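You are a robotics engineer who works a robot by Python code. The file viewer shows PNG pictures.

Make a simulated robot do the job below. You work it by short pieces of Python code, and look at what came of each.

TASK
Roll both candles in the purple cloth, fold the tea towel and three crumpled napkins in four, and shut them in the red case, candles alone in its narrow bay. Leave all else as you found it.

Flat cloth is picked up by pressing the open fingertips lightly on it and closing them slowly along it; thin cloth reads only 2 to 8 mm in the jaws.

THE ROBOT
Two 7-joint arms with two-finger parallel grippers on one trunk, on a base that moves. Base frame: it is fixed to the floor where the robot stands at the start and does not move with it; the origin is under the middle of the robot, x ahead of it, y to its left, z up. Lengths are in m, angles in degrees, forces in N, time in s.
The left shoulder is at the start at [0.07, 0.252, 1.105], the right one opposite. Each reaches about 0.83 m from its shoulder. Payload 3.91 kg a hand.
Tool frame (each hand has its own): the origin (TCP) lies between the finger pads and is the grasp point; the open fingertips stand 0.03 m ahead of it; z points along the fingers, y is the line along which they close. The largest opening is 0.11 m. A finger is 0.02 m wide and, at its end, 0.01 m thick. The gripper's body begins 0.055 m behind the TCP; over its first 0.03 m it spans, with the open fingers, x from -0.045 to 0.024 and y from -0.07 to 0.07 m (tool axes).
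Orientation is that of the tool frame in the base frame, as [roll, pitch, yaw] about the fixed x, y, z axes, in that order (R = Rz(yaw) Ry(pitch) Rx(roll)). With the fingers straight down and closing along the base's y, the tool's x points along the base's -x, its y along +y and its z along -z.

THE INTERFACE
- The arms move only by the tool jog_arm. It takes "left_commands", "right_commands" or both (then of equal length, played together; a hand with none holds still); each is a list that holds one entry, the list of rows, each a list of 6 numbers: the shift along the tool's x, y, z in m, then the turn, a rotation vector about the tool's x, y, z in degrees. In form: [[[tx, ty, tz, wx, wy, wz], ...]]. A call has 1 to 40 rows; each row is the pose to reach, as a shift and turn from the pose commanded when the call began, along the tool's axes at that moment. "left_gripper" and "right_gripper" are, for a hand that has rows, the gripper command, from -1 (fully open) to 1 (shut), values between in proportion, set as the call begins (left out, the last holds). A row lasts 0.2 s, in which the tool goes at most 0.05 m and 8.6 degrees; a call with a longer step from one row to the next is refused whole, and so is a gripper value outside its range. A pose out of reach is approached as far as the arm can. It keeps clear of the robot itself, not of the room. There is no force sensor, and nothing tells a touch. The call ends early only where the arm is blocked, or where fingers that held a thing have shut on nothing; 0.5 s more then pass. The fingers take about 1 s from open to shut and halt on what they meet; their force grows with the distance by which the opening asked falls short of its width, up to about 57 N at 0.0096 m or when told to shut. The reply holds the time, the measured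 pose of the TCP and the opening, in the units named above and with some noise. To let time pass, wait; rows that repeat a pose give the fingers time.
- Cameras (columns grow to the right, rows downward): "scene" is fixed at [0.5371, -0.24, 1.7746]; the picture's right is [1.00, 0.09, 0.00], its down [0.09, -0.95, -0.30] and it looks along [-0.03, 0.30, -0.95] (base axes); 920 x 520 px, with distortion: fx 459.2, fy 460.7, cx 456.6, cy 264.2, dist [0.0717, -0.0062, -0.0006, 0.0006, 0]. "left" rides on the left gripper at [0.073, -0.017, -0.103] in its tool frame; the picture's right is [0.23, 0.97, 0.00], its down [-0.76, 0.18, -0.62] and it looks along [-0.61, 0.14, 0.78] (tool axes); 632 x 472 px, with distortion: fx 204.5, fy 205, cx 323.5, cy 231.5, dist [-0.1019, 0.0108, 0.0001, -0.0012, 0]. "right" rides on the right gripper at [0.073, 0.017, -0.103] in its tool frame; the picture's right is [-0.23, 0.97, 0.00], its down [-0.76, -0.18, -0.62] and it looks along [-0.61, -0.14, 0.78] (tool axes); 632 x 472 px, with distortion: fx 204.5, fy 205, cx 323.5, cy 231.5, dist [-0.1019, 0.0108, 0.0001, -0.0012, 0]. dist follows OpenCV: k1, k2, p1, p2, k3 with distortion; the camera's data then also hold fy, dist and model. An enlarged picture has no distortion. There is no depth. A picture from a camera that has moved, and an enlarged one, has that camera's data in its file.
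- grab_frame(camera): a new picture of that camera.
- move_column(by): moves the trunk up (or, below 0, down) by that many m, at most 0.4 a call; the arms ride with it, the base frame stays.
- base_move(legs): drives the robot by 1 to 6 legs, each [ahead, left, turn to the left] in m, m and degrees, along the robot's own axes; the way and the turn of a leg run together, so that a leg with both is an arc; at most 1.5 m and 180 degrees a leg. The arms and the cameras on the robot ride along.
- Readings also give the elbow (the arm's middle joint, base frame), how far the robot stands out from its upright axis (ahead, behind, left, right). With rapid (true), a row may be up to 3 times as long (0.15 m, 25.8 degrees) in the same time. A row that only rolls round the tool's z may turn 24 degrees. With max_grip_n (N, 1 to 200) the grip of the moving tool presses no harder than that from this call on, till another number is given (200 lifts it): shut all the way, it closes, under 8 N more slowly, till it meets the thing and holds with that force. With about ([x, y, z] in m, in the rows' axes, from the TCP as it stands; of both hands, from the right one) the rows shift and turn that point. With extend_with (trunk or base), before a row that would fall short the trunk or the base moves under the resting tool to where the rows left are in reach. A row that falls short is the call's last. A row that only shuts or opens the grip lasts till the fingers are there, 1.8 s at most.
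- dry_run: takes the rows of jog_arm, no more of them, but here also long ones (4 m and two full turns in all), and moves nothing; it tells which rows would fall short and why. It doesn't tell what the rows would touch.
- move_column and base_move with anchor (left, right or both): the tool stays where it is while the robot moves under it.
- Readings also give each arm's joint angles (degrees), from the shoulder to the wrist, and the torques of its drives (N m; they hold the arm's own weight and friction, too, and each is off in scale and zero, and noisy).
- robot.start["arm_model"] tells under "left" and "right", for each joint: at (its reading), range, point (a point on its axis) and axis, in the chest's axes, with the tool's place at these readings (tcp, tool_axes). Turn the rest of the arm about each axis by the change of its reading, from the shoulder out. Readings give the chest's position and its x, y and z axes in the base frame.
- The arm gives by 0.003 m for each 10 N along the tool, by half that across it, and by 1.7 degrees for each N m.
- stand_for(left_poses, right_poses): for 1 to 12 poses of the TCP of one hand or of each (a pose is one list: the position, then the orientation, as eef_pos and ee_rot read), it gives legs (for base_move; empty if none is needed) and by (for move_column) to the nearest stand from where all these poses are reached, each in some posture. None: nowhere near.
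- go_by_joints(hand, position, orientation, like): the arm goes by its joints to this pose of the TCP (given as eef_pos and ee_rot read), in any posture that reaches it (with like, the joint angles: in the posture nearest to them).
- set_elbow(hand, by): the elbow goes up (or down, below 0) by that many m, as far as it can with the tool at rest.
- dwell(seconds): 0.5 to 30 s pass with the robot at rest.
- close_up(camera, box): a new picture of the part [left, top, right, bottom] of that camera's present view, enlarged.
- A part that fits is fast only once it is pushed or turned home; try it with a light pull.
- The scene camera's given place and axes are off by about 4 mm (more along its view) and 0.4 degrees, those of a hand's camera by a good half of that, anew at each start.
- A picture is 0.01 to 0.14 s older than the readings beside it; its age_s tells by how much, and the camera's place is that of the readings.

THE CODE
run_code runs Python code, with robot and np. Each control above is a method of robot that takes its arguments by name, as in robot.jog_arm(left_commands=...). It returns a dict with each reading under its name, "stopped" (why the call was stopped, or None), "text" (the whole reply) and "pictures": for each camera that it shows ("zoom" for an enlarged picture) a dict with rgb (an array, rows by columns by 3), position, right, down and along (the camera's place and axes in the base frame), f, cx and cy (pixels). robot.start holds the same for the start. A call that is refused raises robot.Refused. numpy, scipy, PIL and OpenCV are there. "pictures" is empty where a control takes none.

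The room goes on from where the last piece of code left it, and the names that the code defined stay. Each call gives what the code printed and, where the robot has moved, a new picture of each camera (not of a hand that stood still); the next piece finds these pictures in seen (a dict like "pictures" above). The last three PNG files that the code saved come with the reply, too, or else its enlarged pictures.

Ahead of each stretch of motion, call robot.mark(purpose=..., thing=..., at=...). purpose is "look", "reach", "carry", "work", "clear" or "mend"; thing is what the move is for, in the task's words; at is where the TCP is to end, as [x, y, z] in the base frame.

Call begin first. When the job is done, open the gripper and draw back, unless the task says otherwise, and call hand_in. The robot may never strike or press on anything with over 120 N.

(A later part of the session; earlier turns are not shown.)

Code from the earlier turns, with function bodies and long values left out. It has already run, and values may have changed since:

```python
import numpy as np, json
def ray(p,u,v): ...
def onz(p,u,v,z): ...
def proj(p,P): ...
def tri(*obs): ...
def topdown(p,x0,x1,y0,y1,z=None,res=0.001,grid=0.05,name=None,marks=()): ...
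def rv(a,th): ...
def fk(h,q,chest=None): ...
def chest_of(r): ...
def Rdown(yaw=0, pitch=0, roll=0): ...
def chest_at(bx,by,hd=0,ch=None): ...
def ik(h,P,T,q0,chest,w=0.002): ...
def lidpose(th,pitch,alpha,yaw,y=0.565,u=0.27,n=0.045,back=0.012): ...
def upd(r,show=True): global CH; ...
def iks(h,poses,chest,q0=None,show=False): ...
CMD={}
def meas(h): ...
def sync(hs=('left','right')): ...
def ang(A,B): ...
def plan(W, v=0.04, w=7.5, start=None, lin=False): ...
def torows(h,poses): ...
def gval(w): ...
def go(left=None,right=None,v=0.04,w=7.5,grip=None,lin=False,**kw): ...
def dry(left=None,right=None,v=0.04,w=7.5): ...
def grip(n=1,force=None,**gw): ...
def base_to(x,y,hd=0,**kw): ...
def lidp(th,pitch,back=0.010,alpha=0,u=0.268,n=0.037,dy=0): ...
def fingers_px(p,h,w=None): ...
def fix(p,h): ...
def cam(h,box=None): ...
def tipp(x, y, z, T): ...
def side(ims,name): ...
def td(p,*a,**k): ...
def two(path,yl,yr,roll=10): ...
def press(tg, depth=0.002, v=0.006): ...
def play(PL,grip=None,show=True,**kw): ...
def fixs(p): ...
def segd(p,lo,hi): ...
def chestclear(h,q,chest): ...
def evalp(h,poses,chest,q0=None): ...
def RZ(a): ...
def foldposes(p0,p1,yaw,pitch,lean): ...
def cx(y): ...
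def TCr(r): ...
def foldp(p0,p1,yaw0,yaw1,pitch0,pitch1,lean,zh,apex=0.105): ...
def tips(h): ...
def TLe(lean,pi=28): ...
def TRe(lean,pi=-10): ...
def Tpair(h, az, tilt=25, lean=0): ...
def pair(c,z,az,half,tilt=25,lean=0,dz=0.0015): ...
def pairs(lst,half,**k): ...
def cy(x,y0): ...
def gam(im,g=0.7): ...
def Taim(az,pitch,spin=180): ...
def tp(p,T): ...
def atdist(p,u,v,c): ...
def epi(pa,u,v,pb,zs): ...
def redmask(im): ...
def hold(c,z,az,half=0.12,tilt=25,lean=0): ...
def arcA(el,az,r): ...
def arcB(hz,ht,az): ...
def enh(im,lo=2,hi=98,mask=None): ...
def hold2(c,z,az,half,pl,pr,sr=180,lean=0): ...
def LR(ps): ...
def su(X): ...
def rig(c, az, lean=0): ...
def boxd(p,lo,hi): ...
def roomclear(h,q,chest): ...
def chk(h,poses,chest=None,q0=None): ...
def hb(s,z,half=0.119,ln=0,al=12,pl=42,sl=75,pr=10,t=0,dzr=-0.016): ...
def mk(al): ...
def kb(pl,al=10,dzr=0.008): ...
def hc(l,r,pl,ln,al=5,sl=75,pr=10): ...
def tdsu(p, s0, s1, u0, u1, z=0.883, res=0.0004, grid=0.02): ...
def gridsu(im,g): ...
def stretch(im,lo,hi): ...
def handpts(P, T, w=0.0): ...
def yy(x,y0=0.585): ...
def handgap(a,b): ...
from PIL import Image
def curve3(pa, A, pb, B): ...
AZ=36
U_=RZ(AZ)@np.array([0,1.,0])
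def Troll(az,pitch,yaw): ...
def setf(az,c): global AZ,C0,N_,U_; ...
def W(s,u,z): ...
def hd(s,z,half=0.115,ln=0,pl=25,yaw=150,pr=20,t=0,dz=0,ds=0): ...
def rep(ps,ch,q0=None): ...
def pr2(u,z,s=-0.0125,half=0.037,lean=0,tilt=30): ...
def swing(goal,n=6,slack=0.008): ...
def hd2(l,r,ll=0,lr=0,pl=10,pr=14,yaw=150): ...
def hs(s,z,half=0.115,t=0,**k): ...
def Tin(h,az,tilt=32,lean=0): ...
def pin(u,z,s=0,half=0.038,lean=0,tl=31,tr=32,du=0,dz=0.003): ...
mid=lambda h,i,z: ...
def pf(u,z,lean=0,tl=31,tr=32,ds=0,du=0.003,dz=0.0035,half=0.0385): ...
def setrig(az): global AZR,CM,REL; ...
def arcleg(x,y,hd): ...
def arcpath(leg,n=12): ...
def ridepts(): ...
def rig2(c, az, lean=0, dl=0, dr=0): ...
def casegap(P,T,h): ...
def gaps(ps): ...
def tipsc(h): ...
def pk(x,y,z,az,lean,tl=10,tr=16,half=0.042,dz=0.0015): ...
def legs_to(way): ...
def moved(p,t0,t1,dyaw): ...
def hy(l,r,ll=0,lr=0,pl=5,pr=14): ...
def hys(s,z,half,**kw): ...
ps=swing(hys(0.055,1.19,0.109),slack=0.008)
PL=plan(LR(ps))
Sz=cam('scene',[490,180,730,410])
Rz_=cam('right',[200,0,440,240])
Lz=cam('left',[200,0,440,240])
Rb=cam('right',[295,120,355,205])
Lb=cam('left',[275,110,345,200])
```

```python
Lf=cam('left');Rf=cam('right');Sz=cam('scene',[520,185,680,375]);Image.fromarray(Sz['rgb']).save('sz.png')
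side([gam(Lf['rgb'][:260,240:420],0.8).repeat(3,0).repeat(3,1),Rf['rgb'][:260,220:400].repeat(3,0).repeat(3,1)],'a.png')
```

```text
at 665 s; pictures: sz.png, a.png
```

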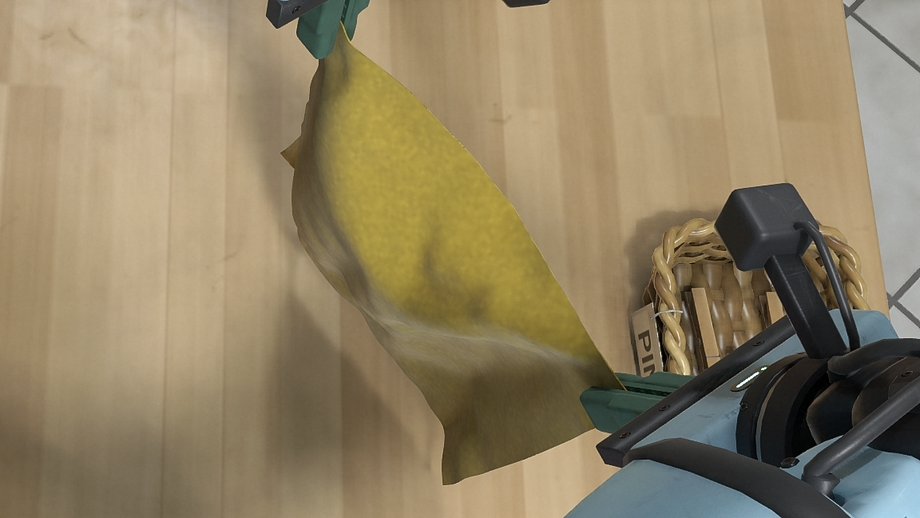

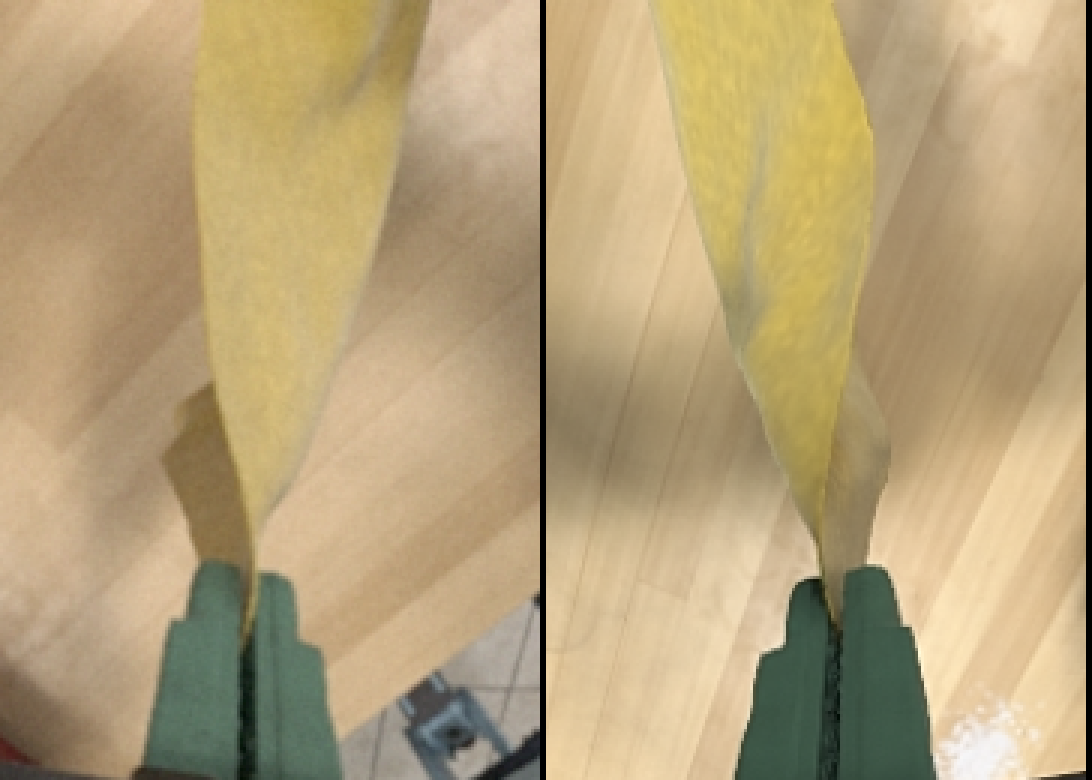

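```python
import inspect
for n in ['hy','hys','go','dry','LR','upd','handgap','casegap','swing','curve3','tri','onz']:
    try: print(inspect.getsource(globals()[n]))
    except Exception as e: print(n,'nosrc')
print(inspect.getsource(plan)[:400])
pl_,pr_,ps_=cam('left'),cam('right'),cam('scene')
Image.fromarray(pl_['rgb']).save('l.png');Image.fromarray(pr_['rgb']).save('r.png')
z=cam('scene',[440,120,700,330]);Image.fromarray(z['rgb']).save('s.png')
print(su(tips('left')),su(tips('right')))
```

```text
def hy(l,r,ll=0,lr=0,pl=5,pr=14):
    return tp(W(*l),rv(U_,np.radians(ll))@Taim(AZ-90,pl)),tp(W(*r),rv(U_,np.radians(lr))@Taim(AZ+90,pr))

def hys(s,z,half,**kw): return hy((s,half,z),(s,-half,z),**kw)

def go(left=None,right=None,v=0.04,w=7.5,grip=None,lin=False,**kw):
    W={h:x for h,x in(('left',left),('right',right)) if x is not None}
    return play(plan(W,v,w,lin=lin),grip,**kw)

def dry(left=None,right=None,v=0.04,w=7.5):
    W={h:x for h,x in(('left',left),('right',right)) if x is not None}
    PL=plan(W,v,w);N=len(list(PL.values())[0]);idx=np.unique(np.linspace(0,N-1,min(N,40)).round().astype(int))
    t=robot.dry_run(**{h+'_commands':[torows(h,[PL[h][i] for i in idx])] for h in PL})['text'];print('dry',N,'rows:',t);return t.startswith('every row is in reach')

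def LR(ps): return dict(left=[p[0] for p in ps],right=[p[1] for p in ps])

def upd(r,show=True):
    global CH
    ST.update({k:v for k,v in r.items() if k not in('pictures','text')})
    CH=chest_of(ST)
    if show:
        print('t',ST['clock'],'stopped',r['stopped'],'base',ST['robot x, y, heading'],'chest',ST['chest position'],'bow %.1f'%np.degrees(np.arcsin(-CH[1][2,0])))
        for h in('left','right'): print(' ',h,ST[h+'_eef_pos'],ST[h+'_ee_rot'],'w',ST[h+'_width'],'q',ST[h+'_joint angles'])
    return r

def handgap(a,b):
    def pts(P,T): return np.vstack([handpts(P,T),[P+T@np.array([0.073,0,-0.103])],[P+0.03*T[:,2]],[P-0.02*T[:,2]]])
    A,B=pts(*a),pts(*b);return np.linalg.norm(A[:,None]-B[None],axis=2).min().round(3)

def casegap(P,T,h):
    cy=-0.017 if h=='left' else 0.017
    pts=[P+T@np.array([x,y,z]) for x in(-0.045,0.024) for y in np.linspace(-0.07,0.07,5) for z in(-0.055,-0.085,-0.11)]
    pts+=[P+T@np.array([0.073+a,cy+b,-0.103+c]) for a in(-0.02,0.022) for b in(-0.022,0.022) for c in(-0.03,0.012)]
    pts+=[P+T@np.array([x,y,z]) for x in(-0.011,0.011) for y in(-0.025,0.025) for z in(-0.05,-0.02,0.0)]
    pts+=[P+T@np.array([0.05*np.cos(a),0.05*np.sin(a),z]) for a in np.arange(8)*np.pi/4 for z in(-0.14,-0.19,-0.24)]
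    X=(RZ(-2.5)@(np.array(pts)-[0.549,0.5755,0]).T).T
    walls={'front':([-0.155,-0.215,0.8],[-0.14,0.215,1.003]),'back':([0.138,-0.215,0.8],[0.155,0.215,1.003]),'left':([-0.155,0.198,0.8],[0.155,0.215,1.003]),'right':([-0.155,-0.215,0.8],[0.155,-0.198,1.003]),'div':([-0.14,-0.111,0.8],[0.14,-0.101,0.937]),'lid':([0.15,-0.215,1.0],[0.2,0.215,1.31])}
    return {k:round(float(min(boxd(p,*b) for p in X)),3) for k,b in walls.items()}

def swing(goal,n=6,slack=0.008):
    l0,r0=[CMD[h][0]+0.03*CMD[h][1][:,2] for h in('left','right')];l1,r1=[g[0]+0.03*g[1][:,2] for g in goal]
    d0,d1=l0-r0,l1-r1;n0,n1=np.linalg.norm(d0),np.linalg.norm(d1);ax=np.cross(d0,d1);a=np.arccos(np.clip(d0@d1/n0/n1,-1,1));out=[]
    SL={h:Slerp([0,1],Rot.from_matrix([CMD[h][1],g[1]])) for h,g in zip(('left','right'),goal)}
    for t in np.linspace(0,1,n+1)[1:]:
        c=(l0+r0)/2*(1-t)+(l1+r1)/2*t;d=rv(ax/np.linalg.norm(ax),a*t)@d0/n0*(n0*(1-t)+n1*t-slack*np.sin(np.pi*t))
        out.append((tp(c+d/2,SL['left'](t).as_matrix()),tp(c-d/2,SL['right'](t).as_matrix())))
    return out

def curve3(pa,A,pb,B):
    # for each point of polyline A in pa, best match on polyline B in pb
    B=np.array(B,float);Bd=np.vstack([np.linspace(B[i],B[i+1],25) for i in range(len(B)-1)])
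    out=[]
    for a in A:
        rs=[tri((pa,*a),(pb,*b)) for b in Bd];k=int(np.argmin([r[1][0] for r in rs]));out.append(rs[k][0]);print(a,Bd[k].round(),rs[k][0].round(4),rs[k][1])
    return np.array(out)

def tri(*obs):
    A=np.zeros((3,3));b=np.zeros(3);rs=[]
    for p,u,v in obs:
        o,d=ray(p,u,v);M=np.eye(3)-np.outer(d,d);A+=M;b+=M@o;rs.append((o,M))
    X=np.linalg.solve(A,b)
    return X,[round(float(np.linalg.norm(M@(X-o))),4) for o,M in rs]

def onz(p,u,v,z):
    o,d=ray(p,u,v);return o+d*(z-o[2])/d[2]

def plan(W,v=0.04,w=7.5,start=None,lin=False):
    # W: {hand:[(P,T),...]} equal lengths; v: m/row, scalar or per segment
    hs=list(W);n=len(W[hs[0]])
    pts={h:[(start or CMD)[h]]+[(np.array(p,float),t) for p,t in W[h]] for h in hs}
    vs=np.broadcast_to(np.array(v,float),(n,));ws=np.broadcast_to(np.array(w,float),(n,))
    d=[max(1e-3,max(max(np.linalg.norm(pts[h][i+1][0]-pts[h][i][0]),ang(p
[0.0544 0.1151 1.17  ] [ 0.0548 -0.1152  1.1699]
at 665 s; pictures: l.png, r.png, s.png
```

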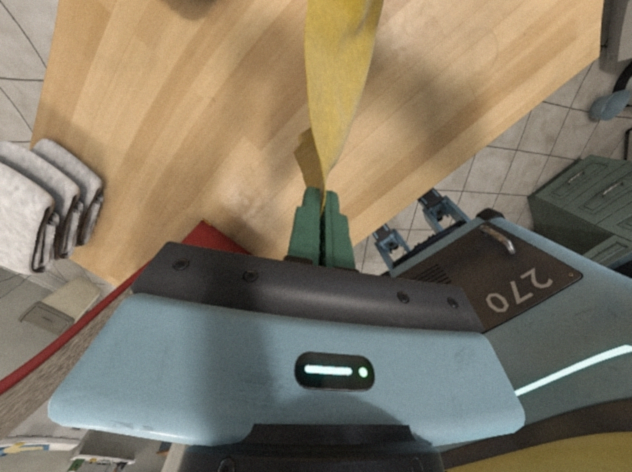

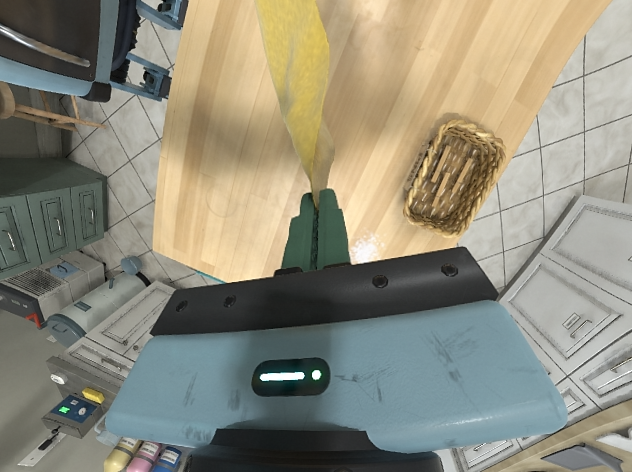

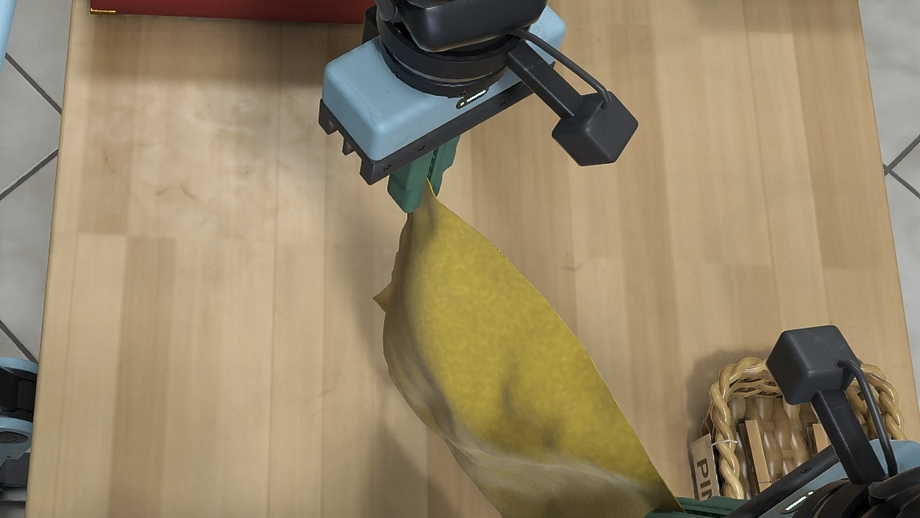

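```python
zs=cam('scene',[500,180,760,400]);Image.fromarray(zs['rgb']).save('s.png')
zl=cam('left',[200,0,460,220]);zr=cam('right',[190,0,450,220])
Image.fromarray(zl['rgb']).save('l.png');Image.fromarray(zr['rgb']).save('r.png')
for p,n in((zs,'s'),(zl,'l'),(zr,'r')):
    print(n,p['rgb'].shape,proj(p,np.array([tips('left'),tips('right'),W(0.055,0,1.17),W(0.055,0,1.16),W(0.055,0,1.15)])).round())
```

```text
s (518, 920, 3) [[287.  38.]
 [528. 358.]
 [402. 190.]
 [397. 195.]
 [392. 200.]]
l (472, 632, 3) [[  291.   440.]
 [  747. -1504.]
 [  381.    49.]
 [  373.    69.]
 [  366.    85.]]
r (472, 632, 3) [[  71. -616.]
 [ 317.  442.]
 [ 237.   93.]
 [ 245.  113.]
 [ 253.  131.]]
at 665 s; pictures: s.png, l.png, r.png
```

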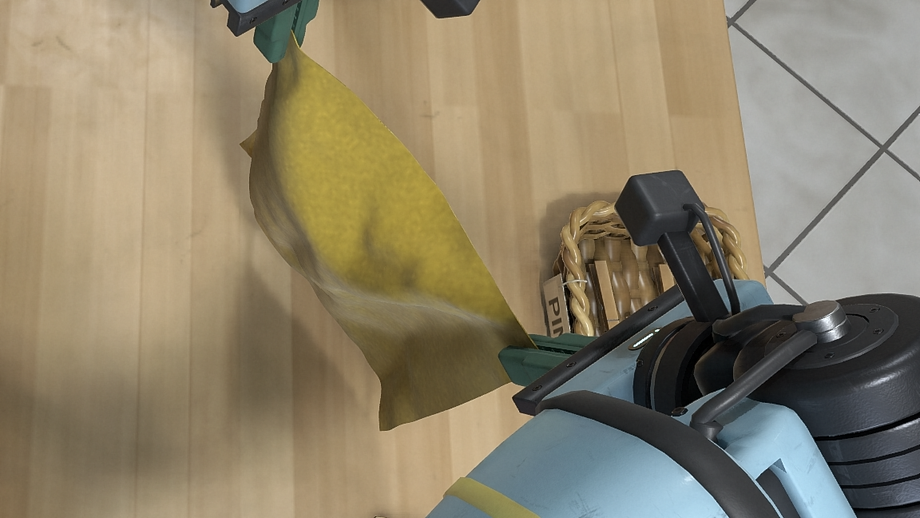

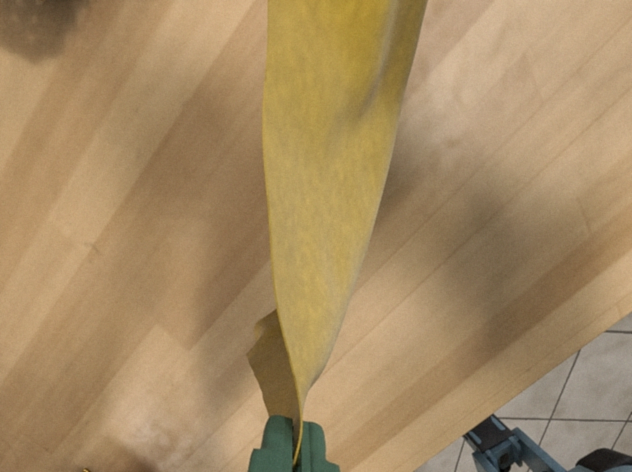

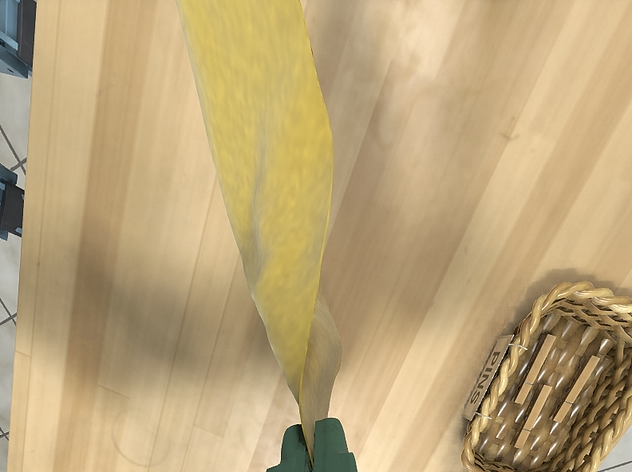

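```python
Sx=[(293,35),(303,52),(350,88),(385,128),(415,157),(441,192),(470,243),(500,295),(522,328),(535,345)]
Rr=[(313,465),(302,415),(309,360),(316,300),(326,235),(332,170),(330,130),(316,70),(301,0)]
Ll=[(298,455),(300,420),(285,350),(275,290),(270,210),(263,120),(267,60),(267,0)]
A=curve3(zl,Ll,zs,Sx);B=curve3(zr,Rr,zs,Sx)
print([su(x) for x in A]);print([su(x) for x in B])
```

```text
(298, 455) [293.  35.] [0.649  0.0606 1.1867] [0.0019, 0.0019]
(300, 420) [301.  48.] [0.6561 0.0543 1.1786] [0.0, 0.0]
(285, 350) [334.  76.] [0.6784 0.0426 1.1691] [0.0003, 0.0003]
(275, 290) [359.  98.] [0.6953 0.0327 1.1615] [0.0, 0.0]
(270, 210) [386. 129.] [0.7149 0.0178 1.1518] [0.0001, 0.0001]
(263, 120) [416. 158.] [0.735  0.0031 1.1451] [0.0001, 0.0001]
(267, 60) [431. 179.] [ 0.7453 -0.008   1.1413] [0.0001, 0.0001]
(267, 0) [447. 203.] [ 0.758  -0.0191  1.1314] [0.0, 0.0]
(313, 465) [535. 345.] [ 0.7863 -0.1191  1.1935] [0.0045, 0.0045]
(302, 415) [524. 330.] [ 0.7787 -0.1079  1.1883] [0.0, 0.0]
(309, 360) [504. 300.] [ 0.7725 -0.0899  1.1782] [0.0002, 0.0002]
(316, 300) [485. 269.] [ 0.7658 -0.0701  1.1696] [0.0, 0.0]
(326, 235) [465. 234.] [ 0.7589 -0.0474  1.1587] [0.0002, 0.0002]
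(332, 170) [447. 203.] [ 0.7512 -0.0261  1.1511] [0.0002, 0.0002]
(330, 130) [437. 186.] [ 0.7455 -0.0157  1.1502] [0.0001, 0.0001]
(316, 70) [422. 166.] [ 0.7353 -0.0048  1.154 ] [0.0, 0.0]
(301, 0) [400. 142.] [0.7231 0.0099 1.1519] [0.0, 0.0]
[array([0.0518, 0.1119, 1.1867]), array([0.0537, 0.1026, 1.1786]), array([0.0645, 0.0799, 1.1691]), array([0.0721, 0.0618, 1.1615]), array([0.0787, 0.0382, 1.1518]), array([0.0859, 0.0143, 1.1451]), array([ 0.0874, -0.0008,  1.1413]), array([ 0.0909, -0.0173,  1.1314])]
[array([ 0.0533, -0.1141,  1.1935]), array([ 0.054 , -0.1007,  1.1883]), array([ 0.0599, -0.0826,  1.1782]), array([ 0.0664, -0.0627,  1.1696]), array([ 0.0746, -0.0404,  1.1587]), array([ 0.0813, -0.0188,  1.1511]), array([ 0.0829, -0.007 ,  1.1502]), array([0.0814, 0.0078, 1.154 ]), array([0.0805, 0.0269, 1.1519])]
at 665 s; pictures: none, as the robot has not moved
```

```python
g=hys(0.062,1.158,0.1225,pl=10,pr=18)
if dry(**LR([g])):
    robot.mark(purpose='work',thing='yellow napkin',at=[float(x) for x in g[0][0]])
    go(**LR([g]),v=0.008)
zs=cam('scene',[500,180,760,400]);Image.fromarray(zs['rgb']).save('s.png')
zl=cam('left',[200,0,460,220]);zr=cam('right',[190,0,450,220])
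Image.fromarray(zl['rgb']).save('l.png');Image.fromarray(zr['rgb']).save('r.png')
```

```text
dry 1 rows: every row is in reach
left at [0.6476 0.079  1.1873] err [-0.0001 -0.0003 -0.0002] 0.3 deg w 0.0016 q [ 149.   27. -121.  110.  -56.   64.   14.] rows 3
right at [ 0.8042 -0.1286  1.1862] err [ 0.0004 -0.0007 -0.0003] 0.3 deg w 0.0016 q [ 122.   14. -105.   50.  -52.   95.  -92.] rows 3
at 666 s; pictures: scene, right, left, s.png, l.png, r.png
```

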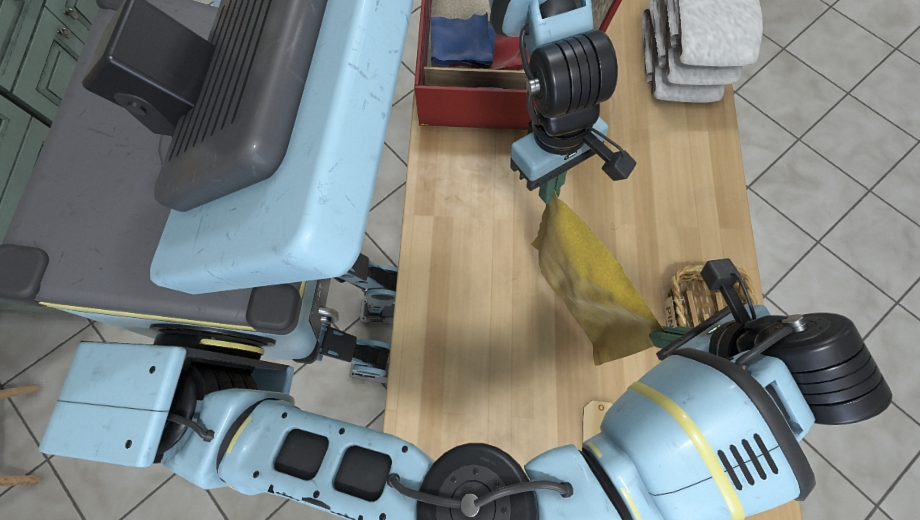

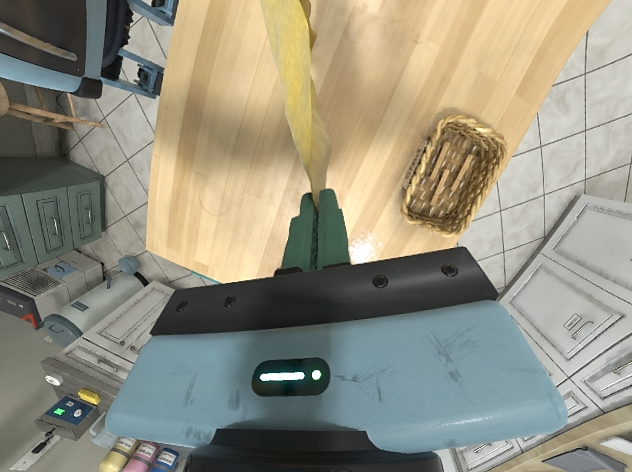

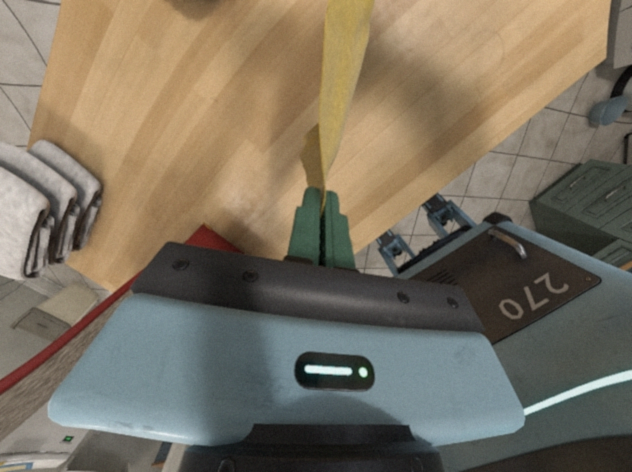

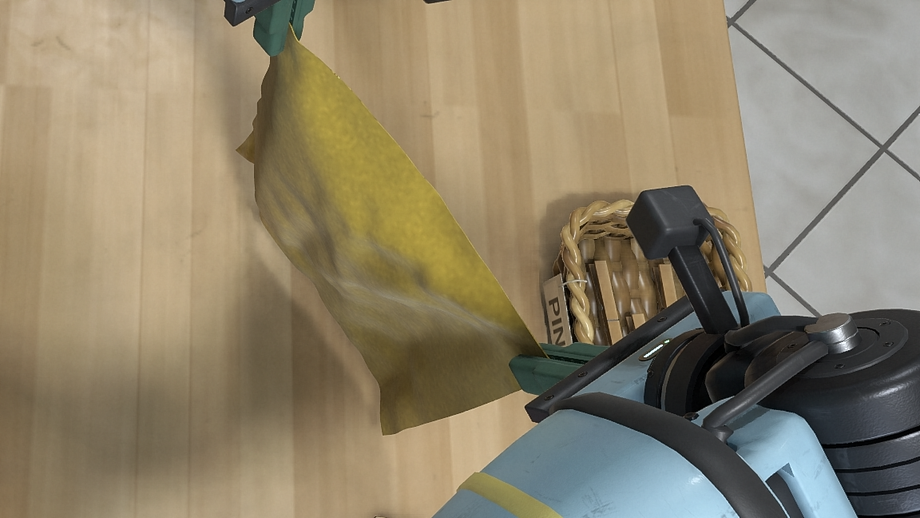

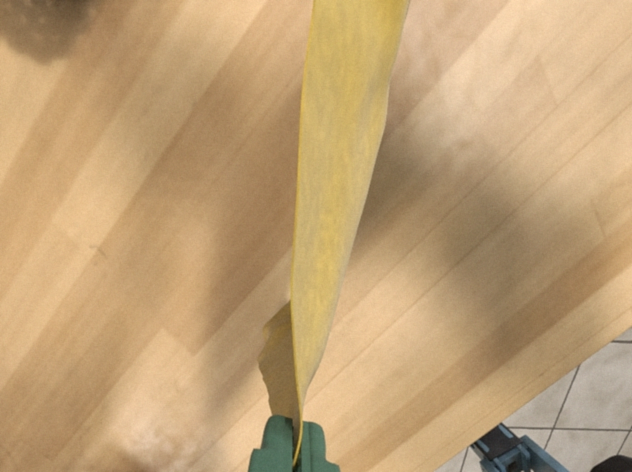

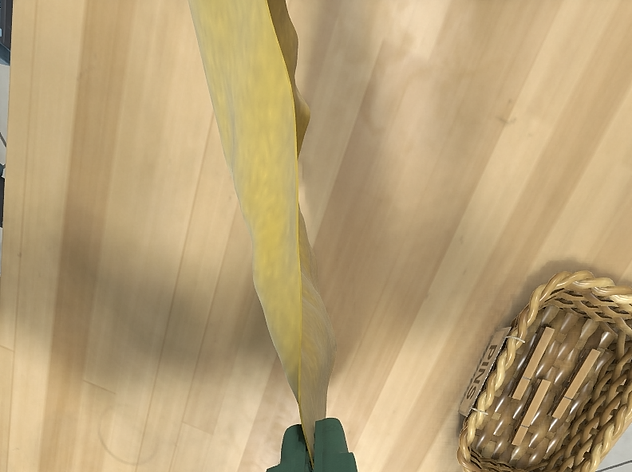

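```python
for nm,px in(('L',(236,150)),('R',(383,434)),('m1',(262,225)),('m2',(300,275)),('m3',(345,330)),('m4',(380,385))):
    print(nm,[su(onz(zs,*px,z)) for z in(0.89,0.905,0.92,0.935)])
print(tri((zs,236,150),(zl,258,360)), su(tri((zs,236,150),(zl,258,360))[0]))
a=cam('right',[270,90,360,200]);b=cam('left',[280,100,360,200])
for p in (a,):
    print(proj(p,np.array([onz(zs,383,434,z) for z in(0.89,0.905,0.92,0.935)])).round())
print(proj(b,np.array([onz(zs,236,150,z) for z in(0.89,0.905,0.92,0.935)])).round())
Image.fromarray(a['rgb']).save('r.png');Image.fromarray(b['rgb']).save('l.png')
```

```text
L [array([0.0816, 0.133 , 0.89  ]), array([0.0765, 0.1297, 0.905 ]), array([0.0714, 0.1264, 0.92  ]), array([0.0664, 0.1232, 0.935 ])]
R [array([ 0.0441, -0.1272,  0.89  ]), array([ 0.0397, -0.126 ,  0.905 ]), array([ 0.0352, -0.1249,  0.92  ]), array([ 0.0308, -0.1238,  0.935 ])]
m1 [array([0.0619, 0.0659, 0.89  ]), array([0.0572, 0.0637, 0.905 ]), array([0.0524, 0.0616, 0.92  ]), array([0.0477, 0.0594, 0.935 ])]
m2 [array([0.0639, 0.0136, 0.89  ]), array([0.0591, 0.0124, 0.905 ]), array([0.0543, 0.0111, 0.92  ]), array([0.0495, 0.0099, 0.935 ])]
m3 [array([ 0.0682, -0.0435,  0.89  ]), array([ 0.0633, -0.0438,  0.905 ]), array([ 0.0585, -0.0441,  0.92  ]), array([ 0.0536, -0.0444,  0.935 ])]
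m4 [array([ 0.0655, -0.0947,  0.89  ]), array([ 0.0607, -0.0941,  0.905 ]), array([ 0.0559, -0.0936,  0.92  ]), array([ 0.0511, -0.093 ,  0.935 ])]
(array([0.6641, 0.1069, 0.8599]), [0.0003, 0.0003]) [0.0918 0.1398 0.8599]
[[351. 376.]
 [339. 379.]
 [326. 382.]
 [313. 385.]]
[[249. 268.]
 [261. 268.]
 [274. 268.]
 [288. 269.]]
at 666 s; pictures: r.png, l.png
```

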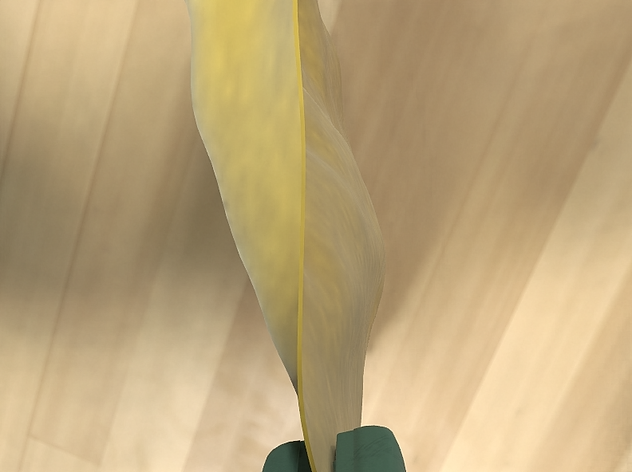

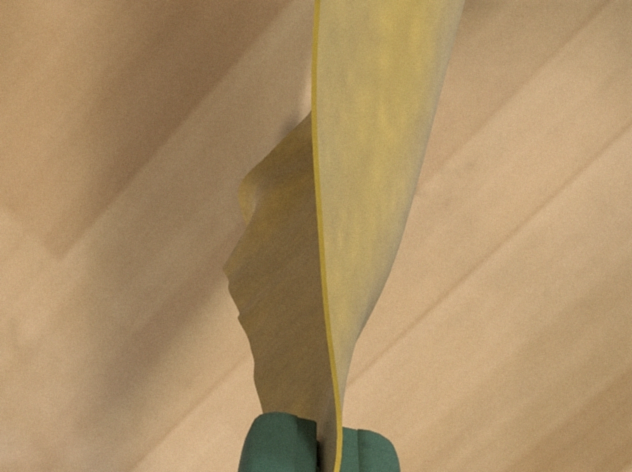

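```python
H=0.1225
ps=[hys(0.050,1.141,H,pl=12,pr=18),hys(0.018,1.127,H,pl=14,pr=18,ll=3),hys(-0.014,1.103,H,pl=17,pr=18,ll=8)]
rest=[hys(-0.062,1.06,H,pl=21,pr=18,ll=16),hys(-0.105,1.008,H,pl=25,pr=18,ll=24)]
if dry(**LR(ps+rest)):
    robot.mark(purpose='work',thing='yellow napkin',at=[float(x) for x in ps[-1][0][0]])
    go(**LR(ps),v=0.02)
zs=cam('scene',[470,180,730,400]);Image.fromarray(zs['rgb']).save('s.png')
zl=cam('left',[170,0,470,220]);zr=cam('right',[170,0,470,220])
Image.fromarray(zl['rgb']).save('l.png');Image.fromarray(zr['rgb']).save('r.png')
```

```text
dry 7 rows: every row is in reach
left at [0.5878 0.0385 1.1314] err [-0.0002 -0.0003 -0.    ] 0.2 deg w 0.0016 q [ 146.   27. -122.  124.  -62.   45.   28.] rows 6
right at [ 0.7431 -0.1743  1.1313] err [-0.     -0.0006 -0.0002] 0.3 deg w 0.0016 q [ 122.   32. -108.   79.  -55.   84.  -84.] rows 6
at 669 s; pictures: scene, right, left, s.png, l.png, r.png
```

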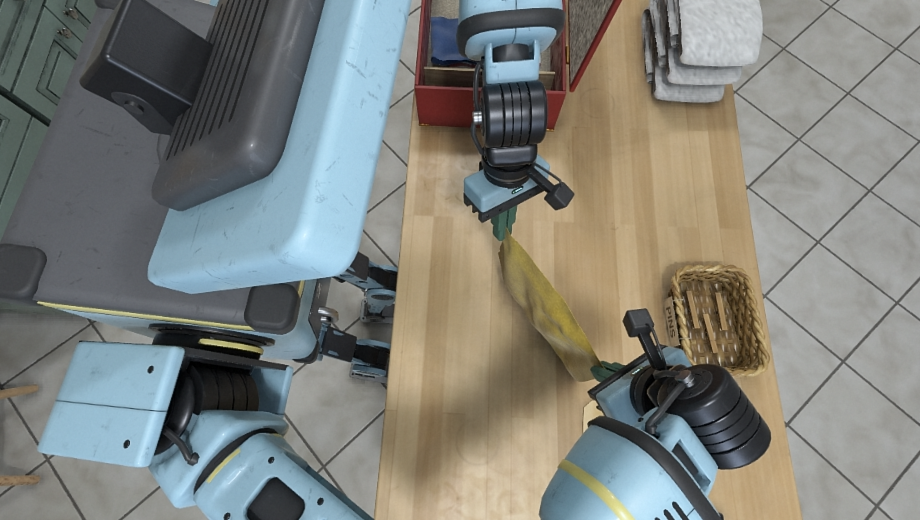

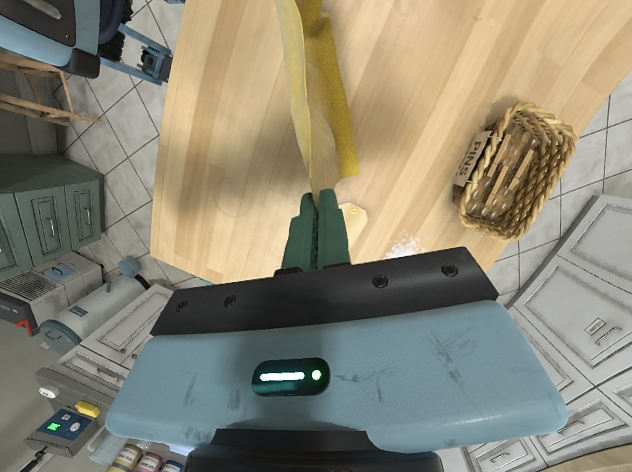

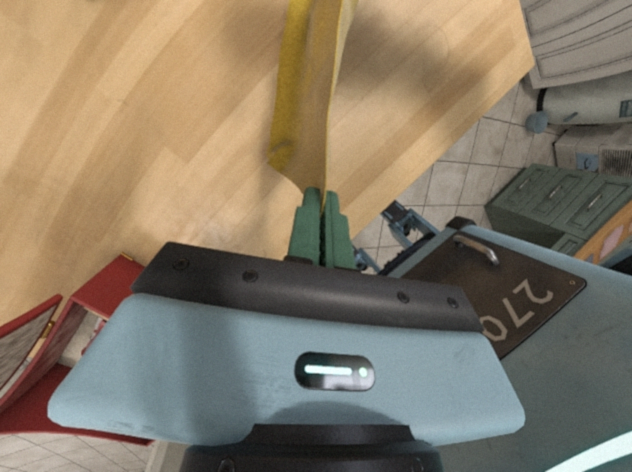

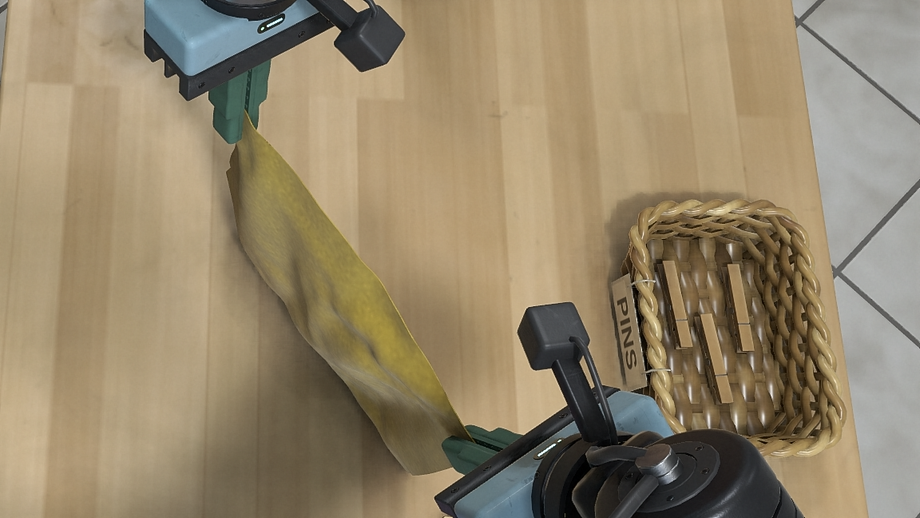

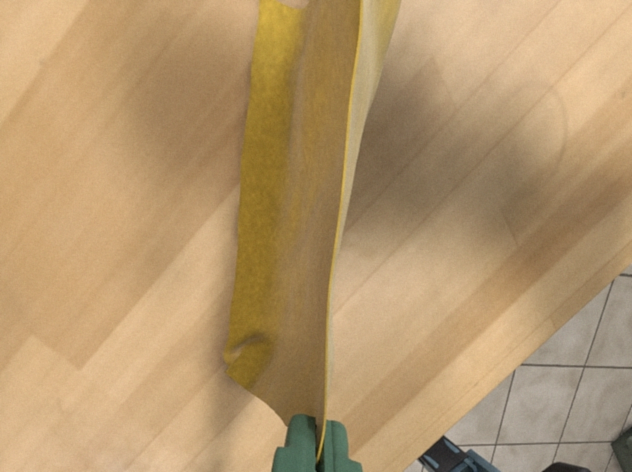

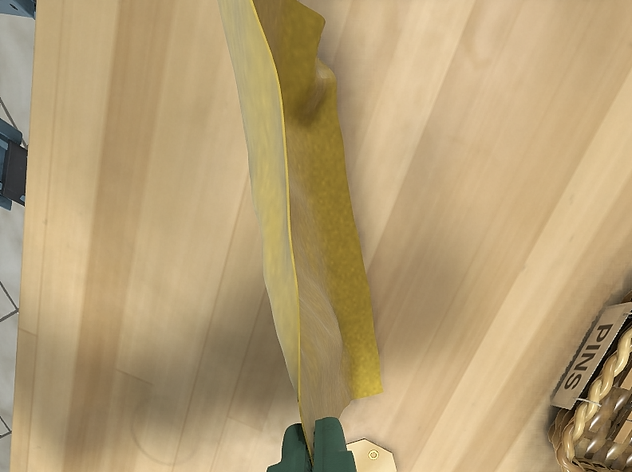

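```python
fl,fr=cam('left'),cam('right')
a=cam('left',[240,110,340,190]);b=cam('right',[270,0,380,90])
Image.fromarray(a['rgb']).save('l.png');Image.fromarray(b['rgb']).save('r.png')
ims=[gridsu(*tdsu(p,-0.06,0.12,-0.18,0.18,res=0.0006)) for p in (fl,fr)]
side(ims,'s.png')
```

```text
at 669 s; pictures: l.png, r.png, s.png
```

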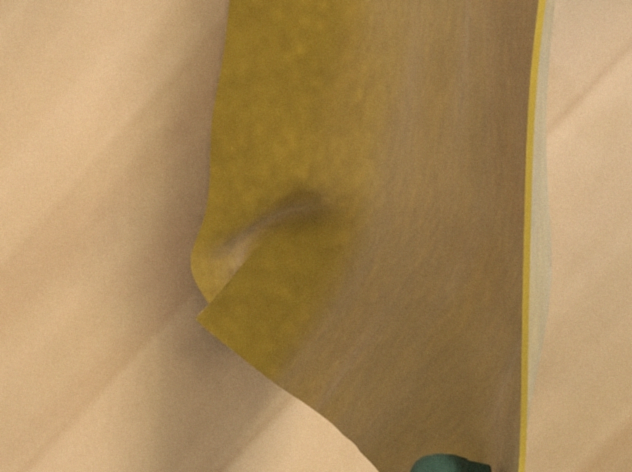

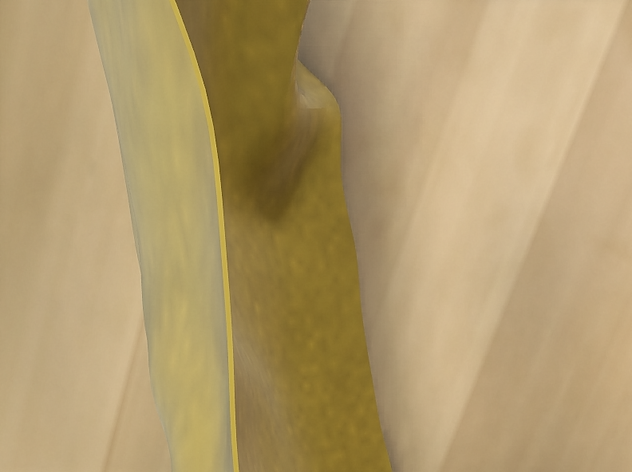

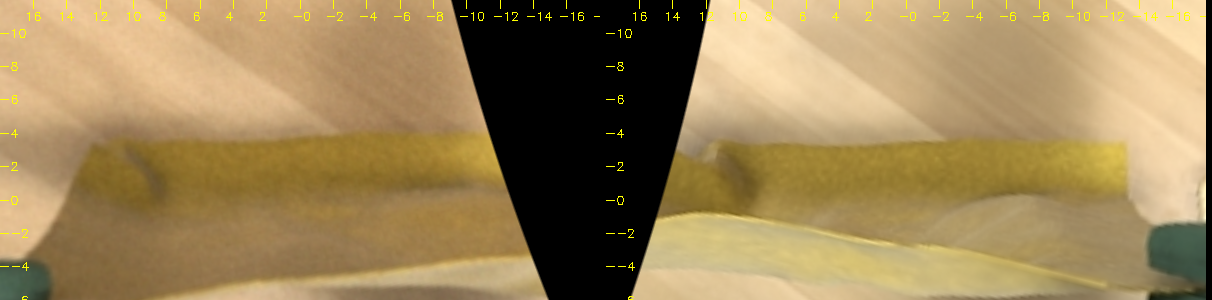

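```python
ps=[hys(-0.066,1.06,H,pl=21,pr=18,ll=16),hys(-0.114,1.01,H,pl=26,pr=18,ll=26)]
over=[hys(-0.085,0.997,H,pl=22,pr=18,ll=24,lr=8),hys(-0.037,0.968,H,pl=18,pr=18,ll=24,lr=14),hys(-0.003,0.928,H,pl=15,pr=18,ll=24,lr=18),hys(0.009,0.898,H,pl=15,pr=18,ll=24,lr=18)]
if dry(**LR(ps+over)):
    robot.mark(purpose='work',thing='yellow napkin',at=[float(x) for x in ps[-1][0][0]])
    go(**LR(ps),v=0.022)
fl,fr,fs=cam('left'),cam('right'),cam('scene',[440,180,700,400])
ims=[gridsu(*tdsu(p,-0.14,0.10,-0.18,0.18,res=0.0006)) for p in (fl,fr)]
side(ims,'l.png');Image.fromarray(fs['rgb']).save('s.png')
```

```text
dry 9 rows: every row is in reach
left at [ 0.5115 -0.0139  1.0341] err [-0.0003 -0.0007 -0.0001] 0.1 deg w 0.0016 q [ 132.   22. -129.  134. -102.   18.   69.] rows 7
right at [ 0.6626 -0.2349  1.0384] err [-0.0007 -0.0011 -0.0001] 0.2 deg w 0.0016 q [ 120.   49. -114.  103.  -64.   72.  -81.] rows 7
at 671 s; pictures: scene, right, left, l.png, s.png
```

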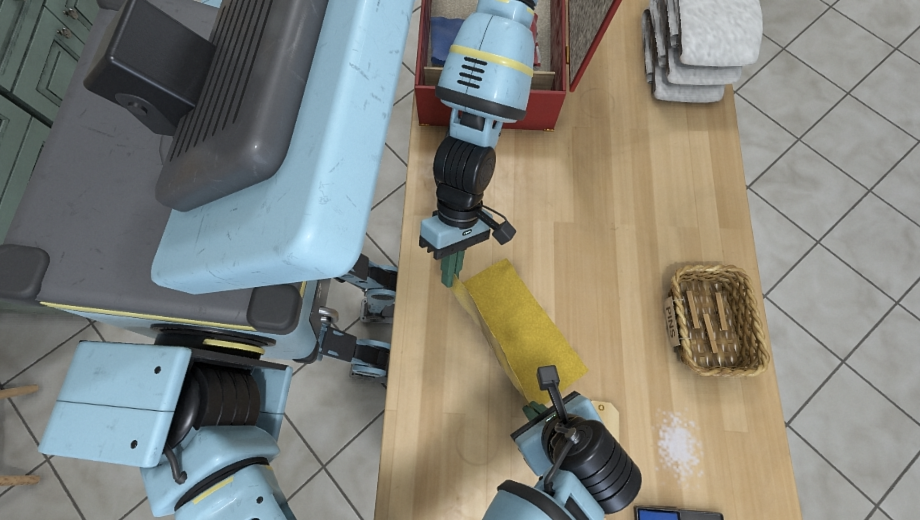

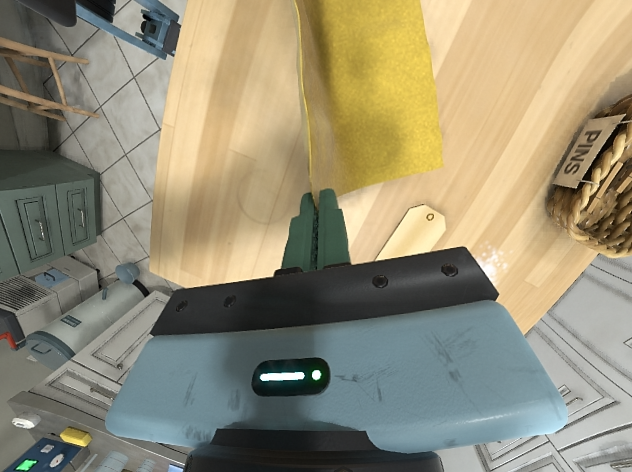

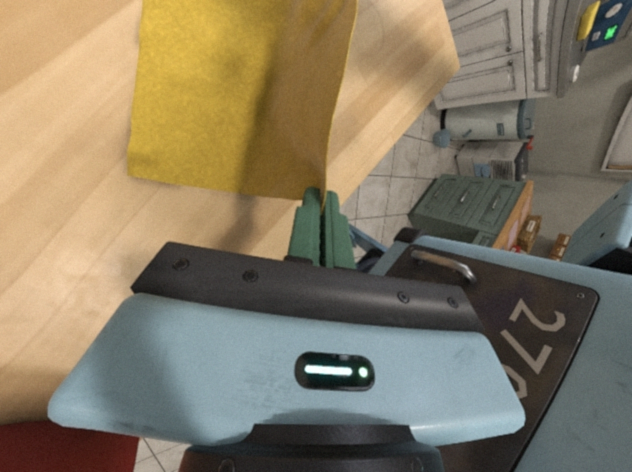

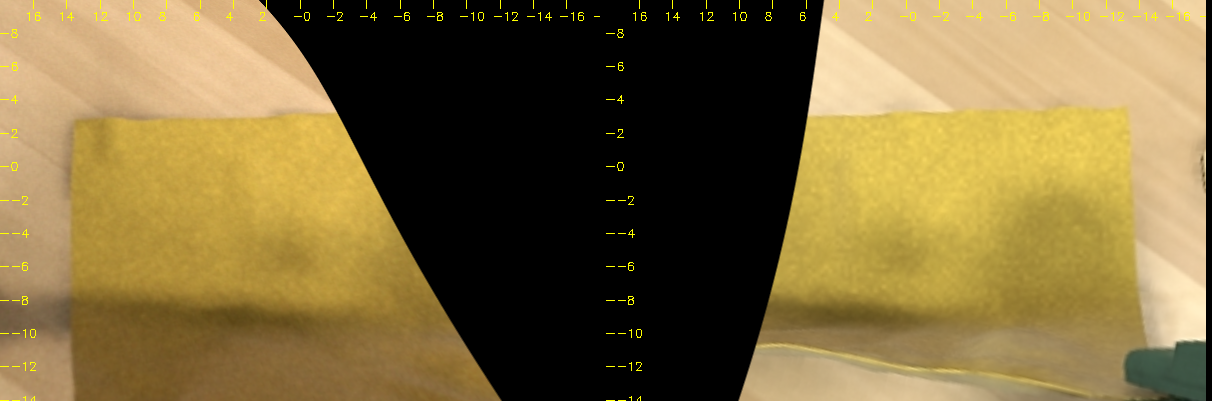

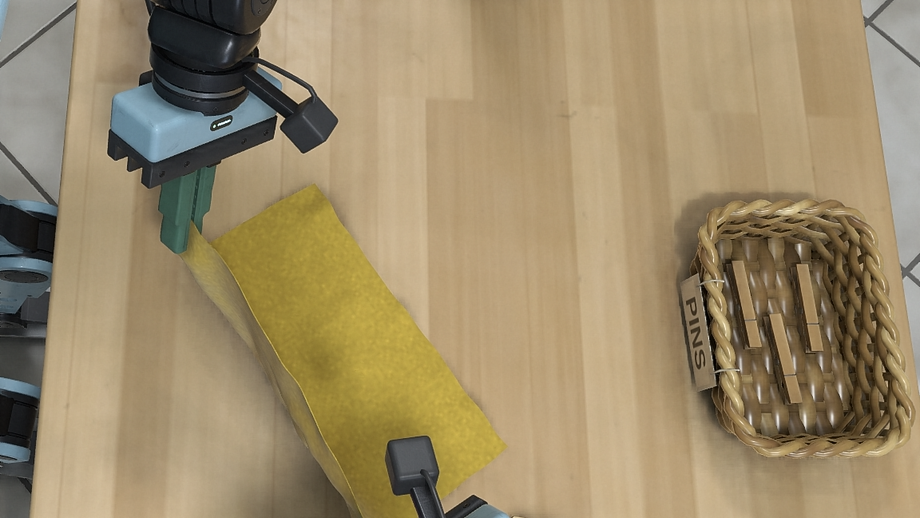

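```python
def h2(s,z,d=0.004,**kw): return hy((s-d,H+0.001,z),(s+d,-H+0.001,z+0.001),**kw)
over=[h2(-0.088,0.997,pl=22,pr=18,ll=24,lr=8,d=0.001),h2(-0.041,0.968,pl=18,pr=18,ll=24,lr=14,d=0.003),h2(-0.008,0.928,pl=15,pr=18,ll=24,lr=18),h2(0.004,0.899,pl=15,pr=18,ll=24,lr=18)]
if dry(**LR(over)):
    robot.mark(purpose='work',thing='yellow napkin',at=[float(x) for x in over[-1][0][0]])
    go(**LR(over),v=[0.022,0.022,0.018,0.012])
fl,fr,fs=cam('left'),cam('right'),cam('scene',[440,200,680,420])
ims=[gridsu(*tdsu(p,-0.14,0.10,-0.18,0.18,res=0.0006)) for p in (fl,fr)]
side(ims,'l.png');Image.fromarray(fs['rgb']).save('s.png')
Image.fromarray(gridsu(*tdsu(fs,-0.14,0.10,-0.18,0.18,res=0.0005))).save('r.png')
```

```text
dry 6 rows: every row is in reach
left at [0.6056 0.0517 0.9255] err [ 0.0002 -0.0002  0.    ] 0.5 deg w 0.0016 q [ 112.   29. -127.  110.  -70.   34.   13.] rows 11
right at [ 0.7668 -0.1542  0.9276] err [-0.0003  0.0001  0.0005] 0.2 deg w 0.0016 q [  99.   10. -115.   45.  -58.   89.  -96.] rows 11
at 673 s; pictures: scene, right, left, l.png, s.png, r.png
```

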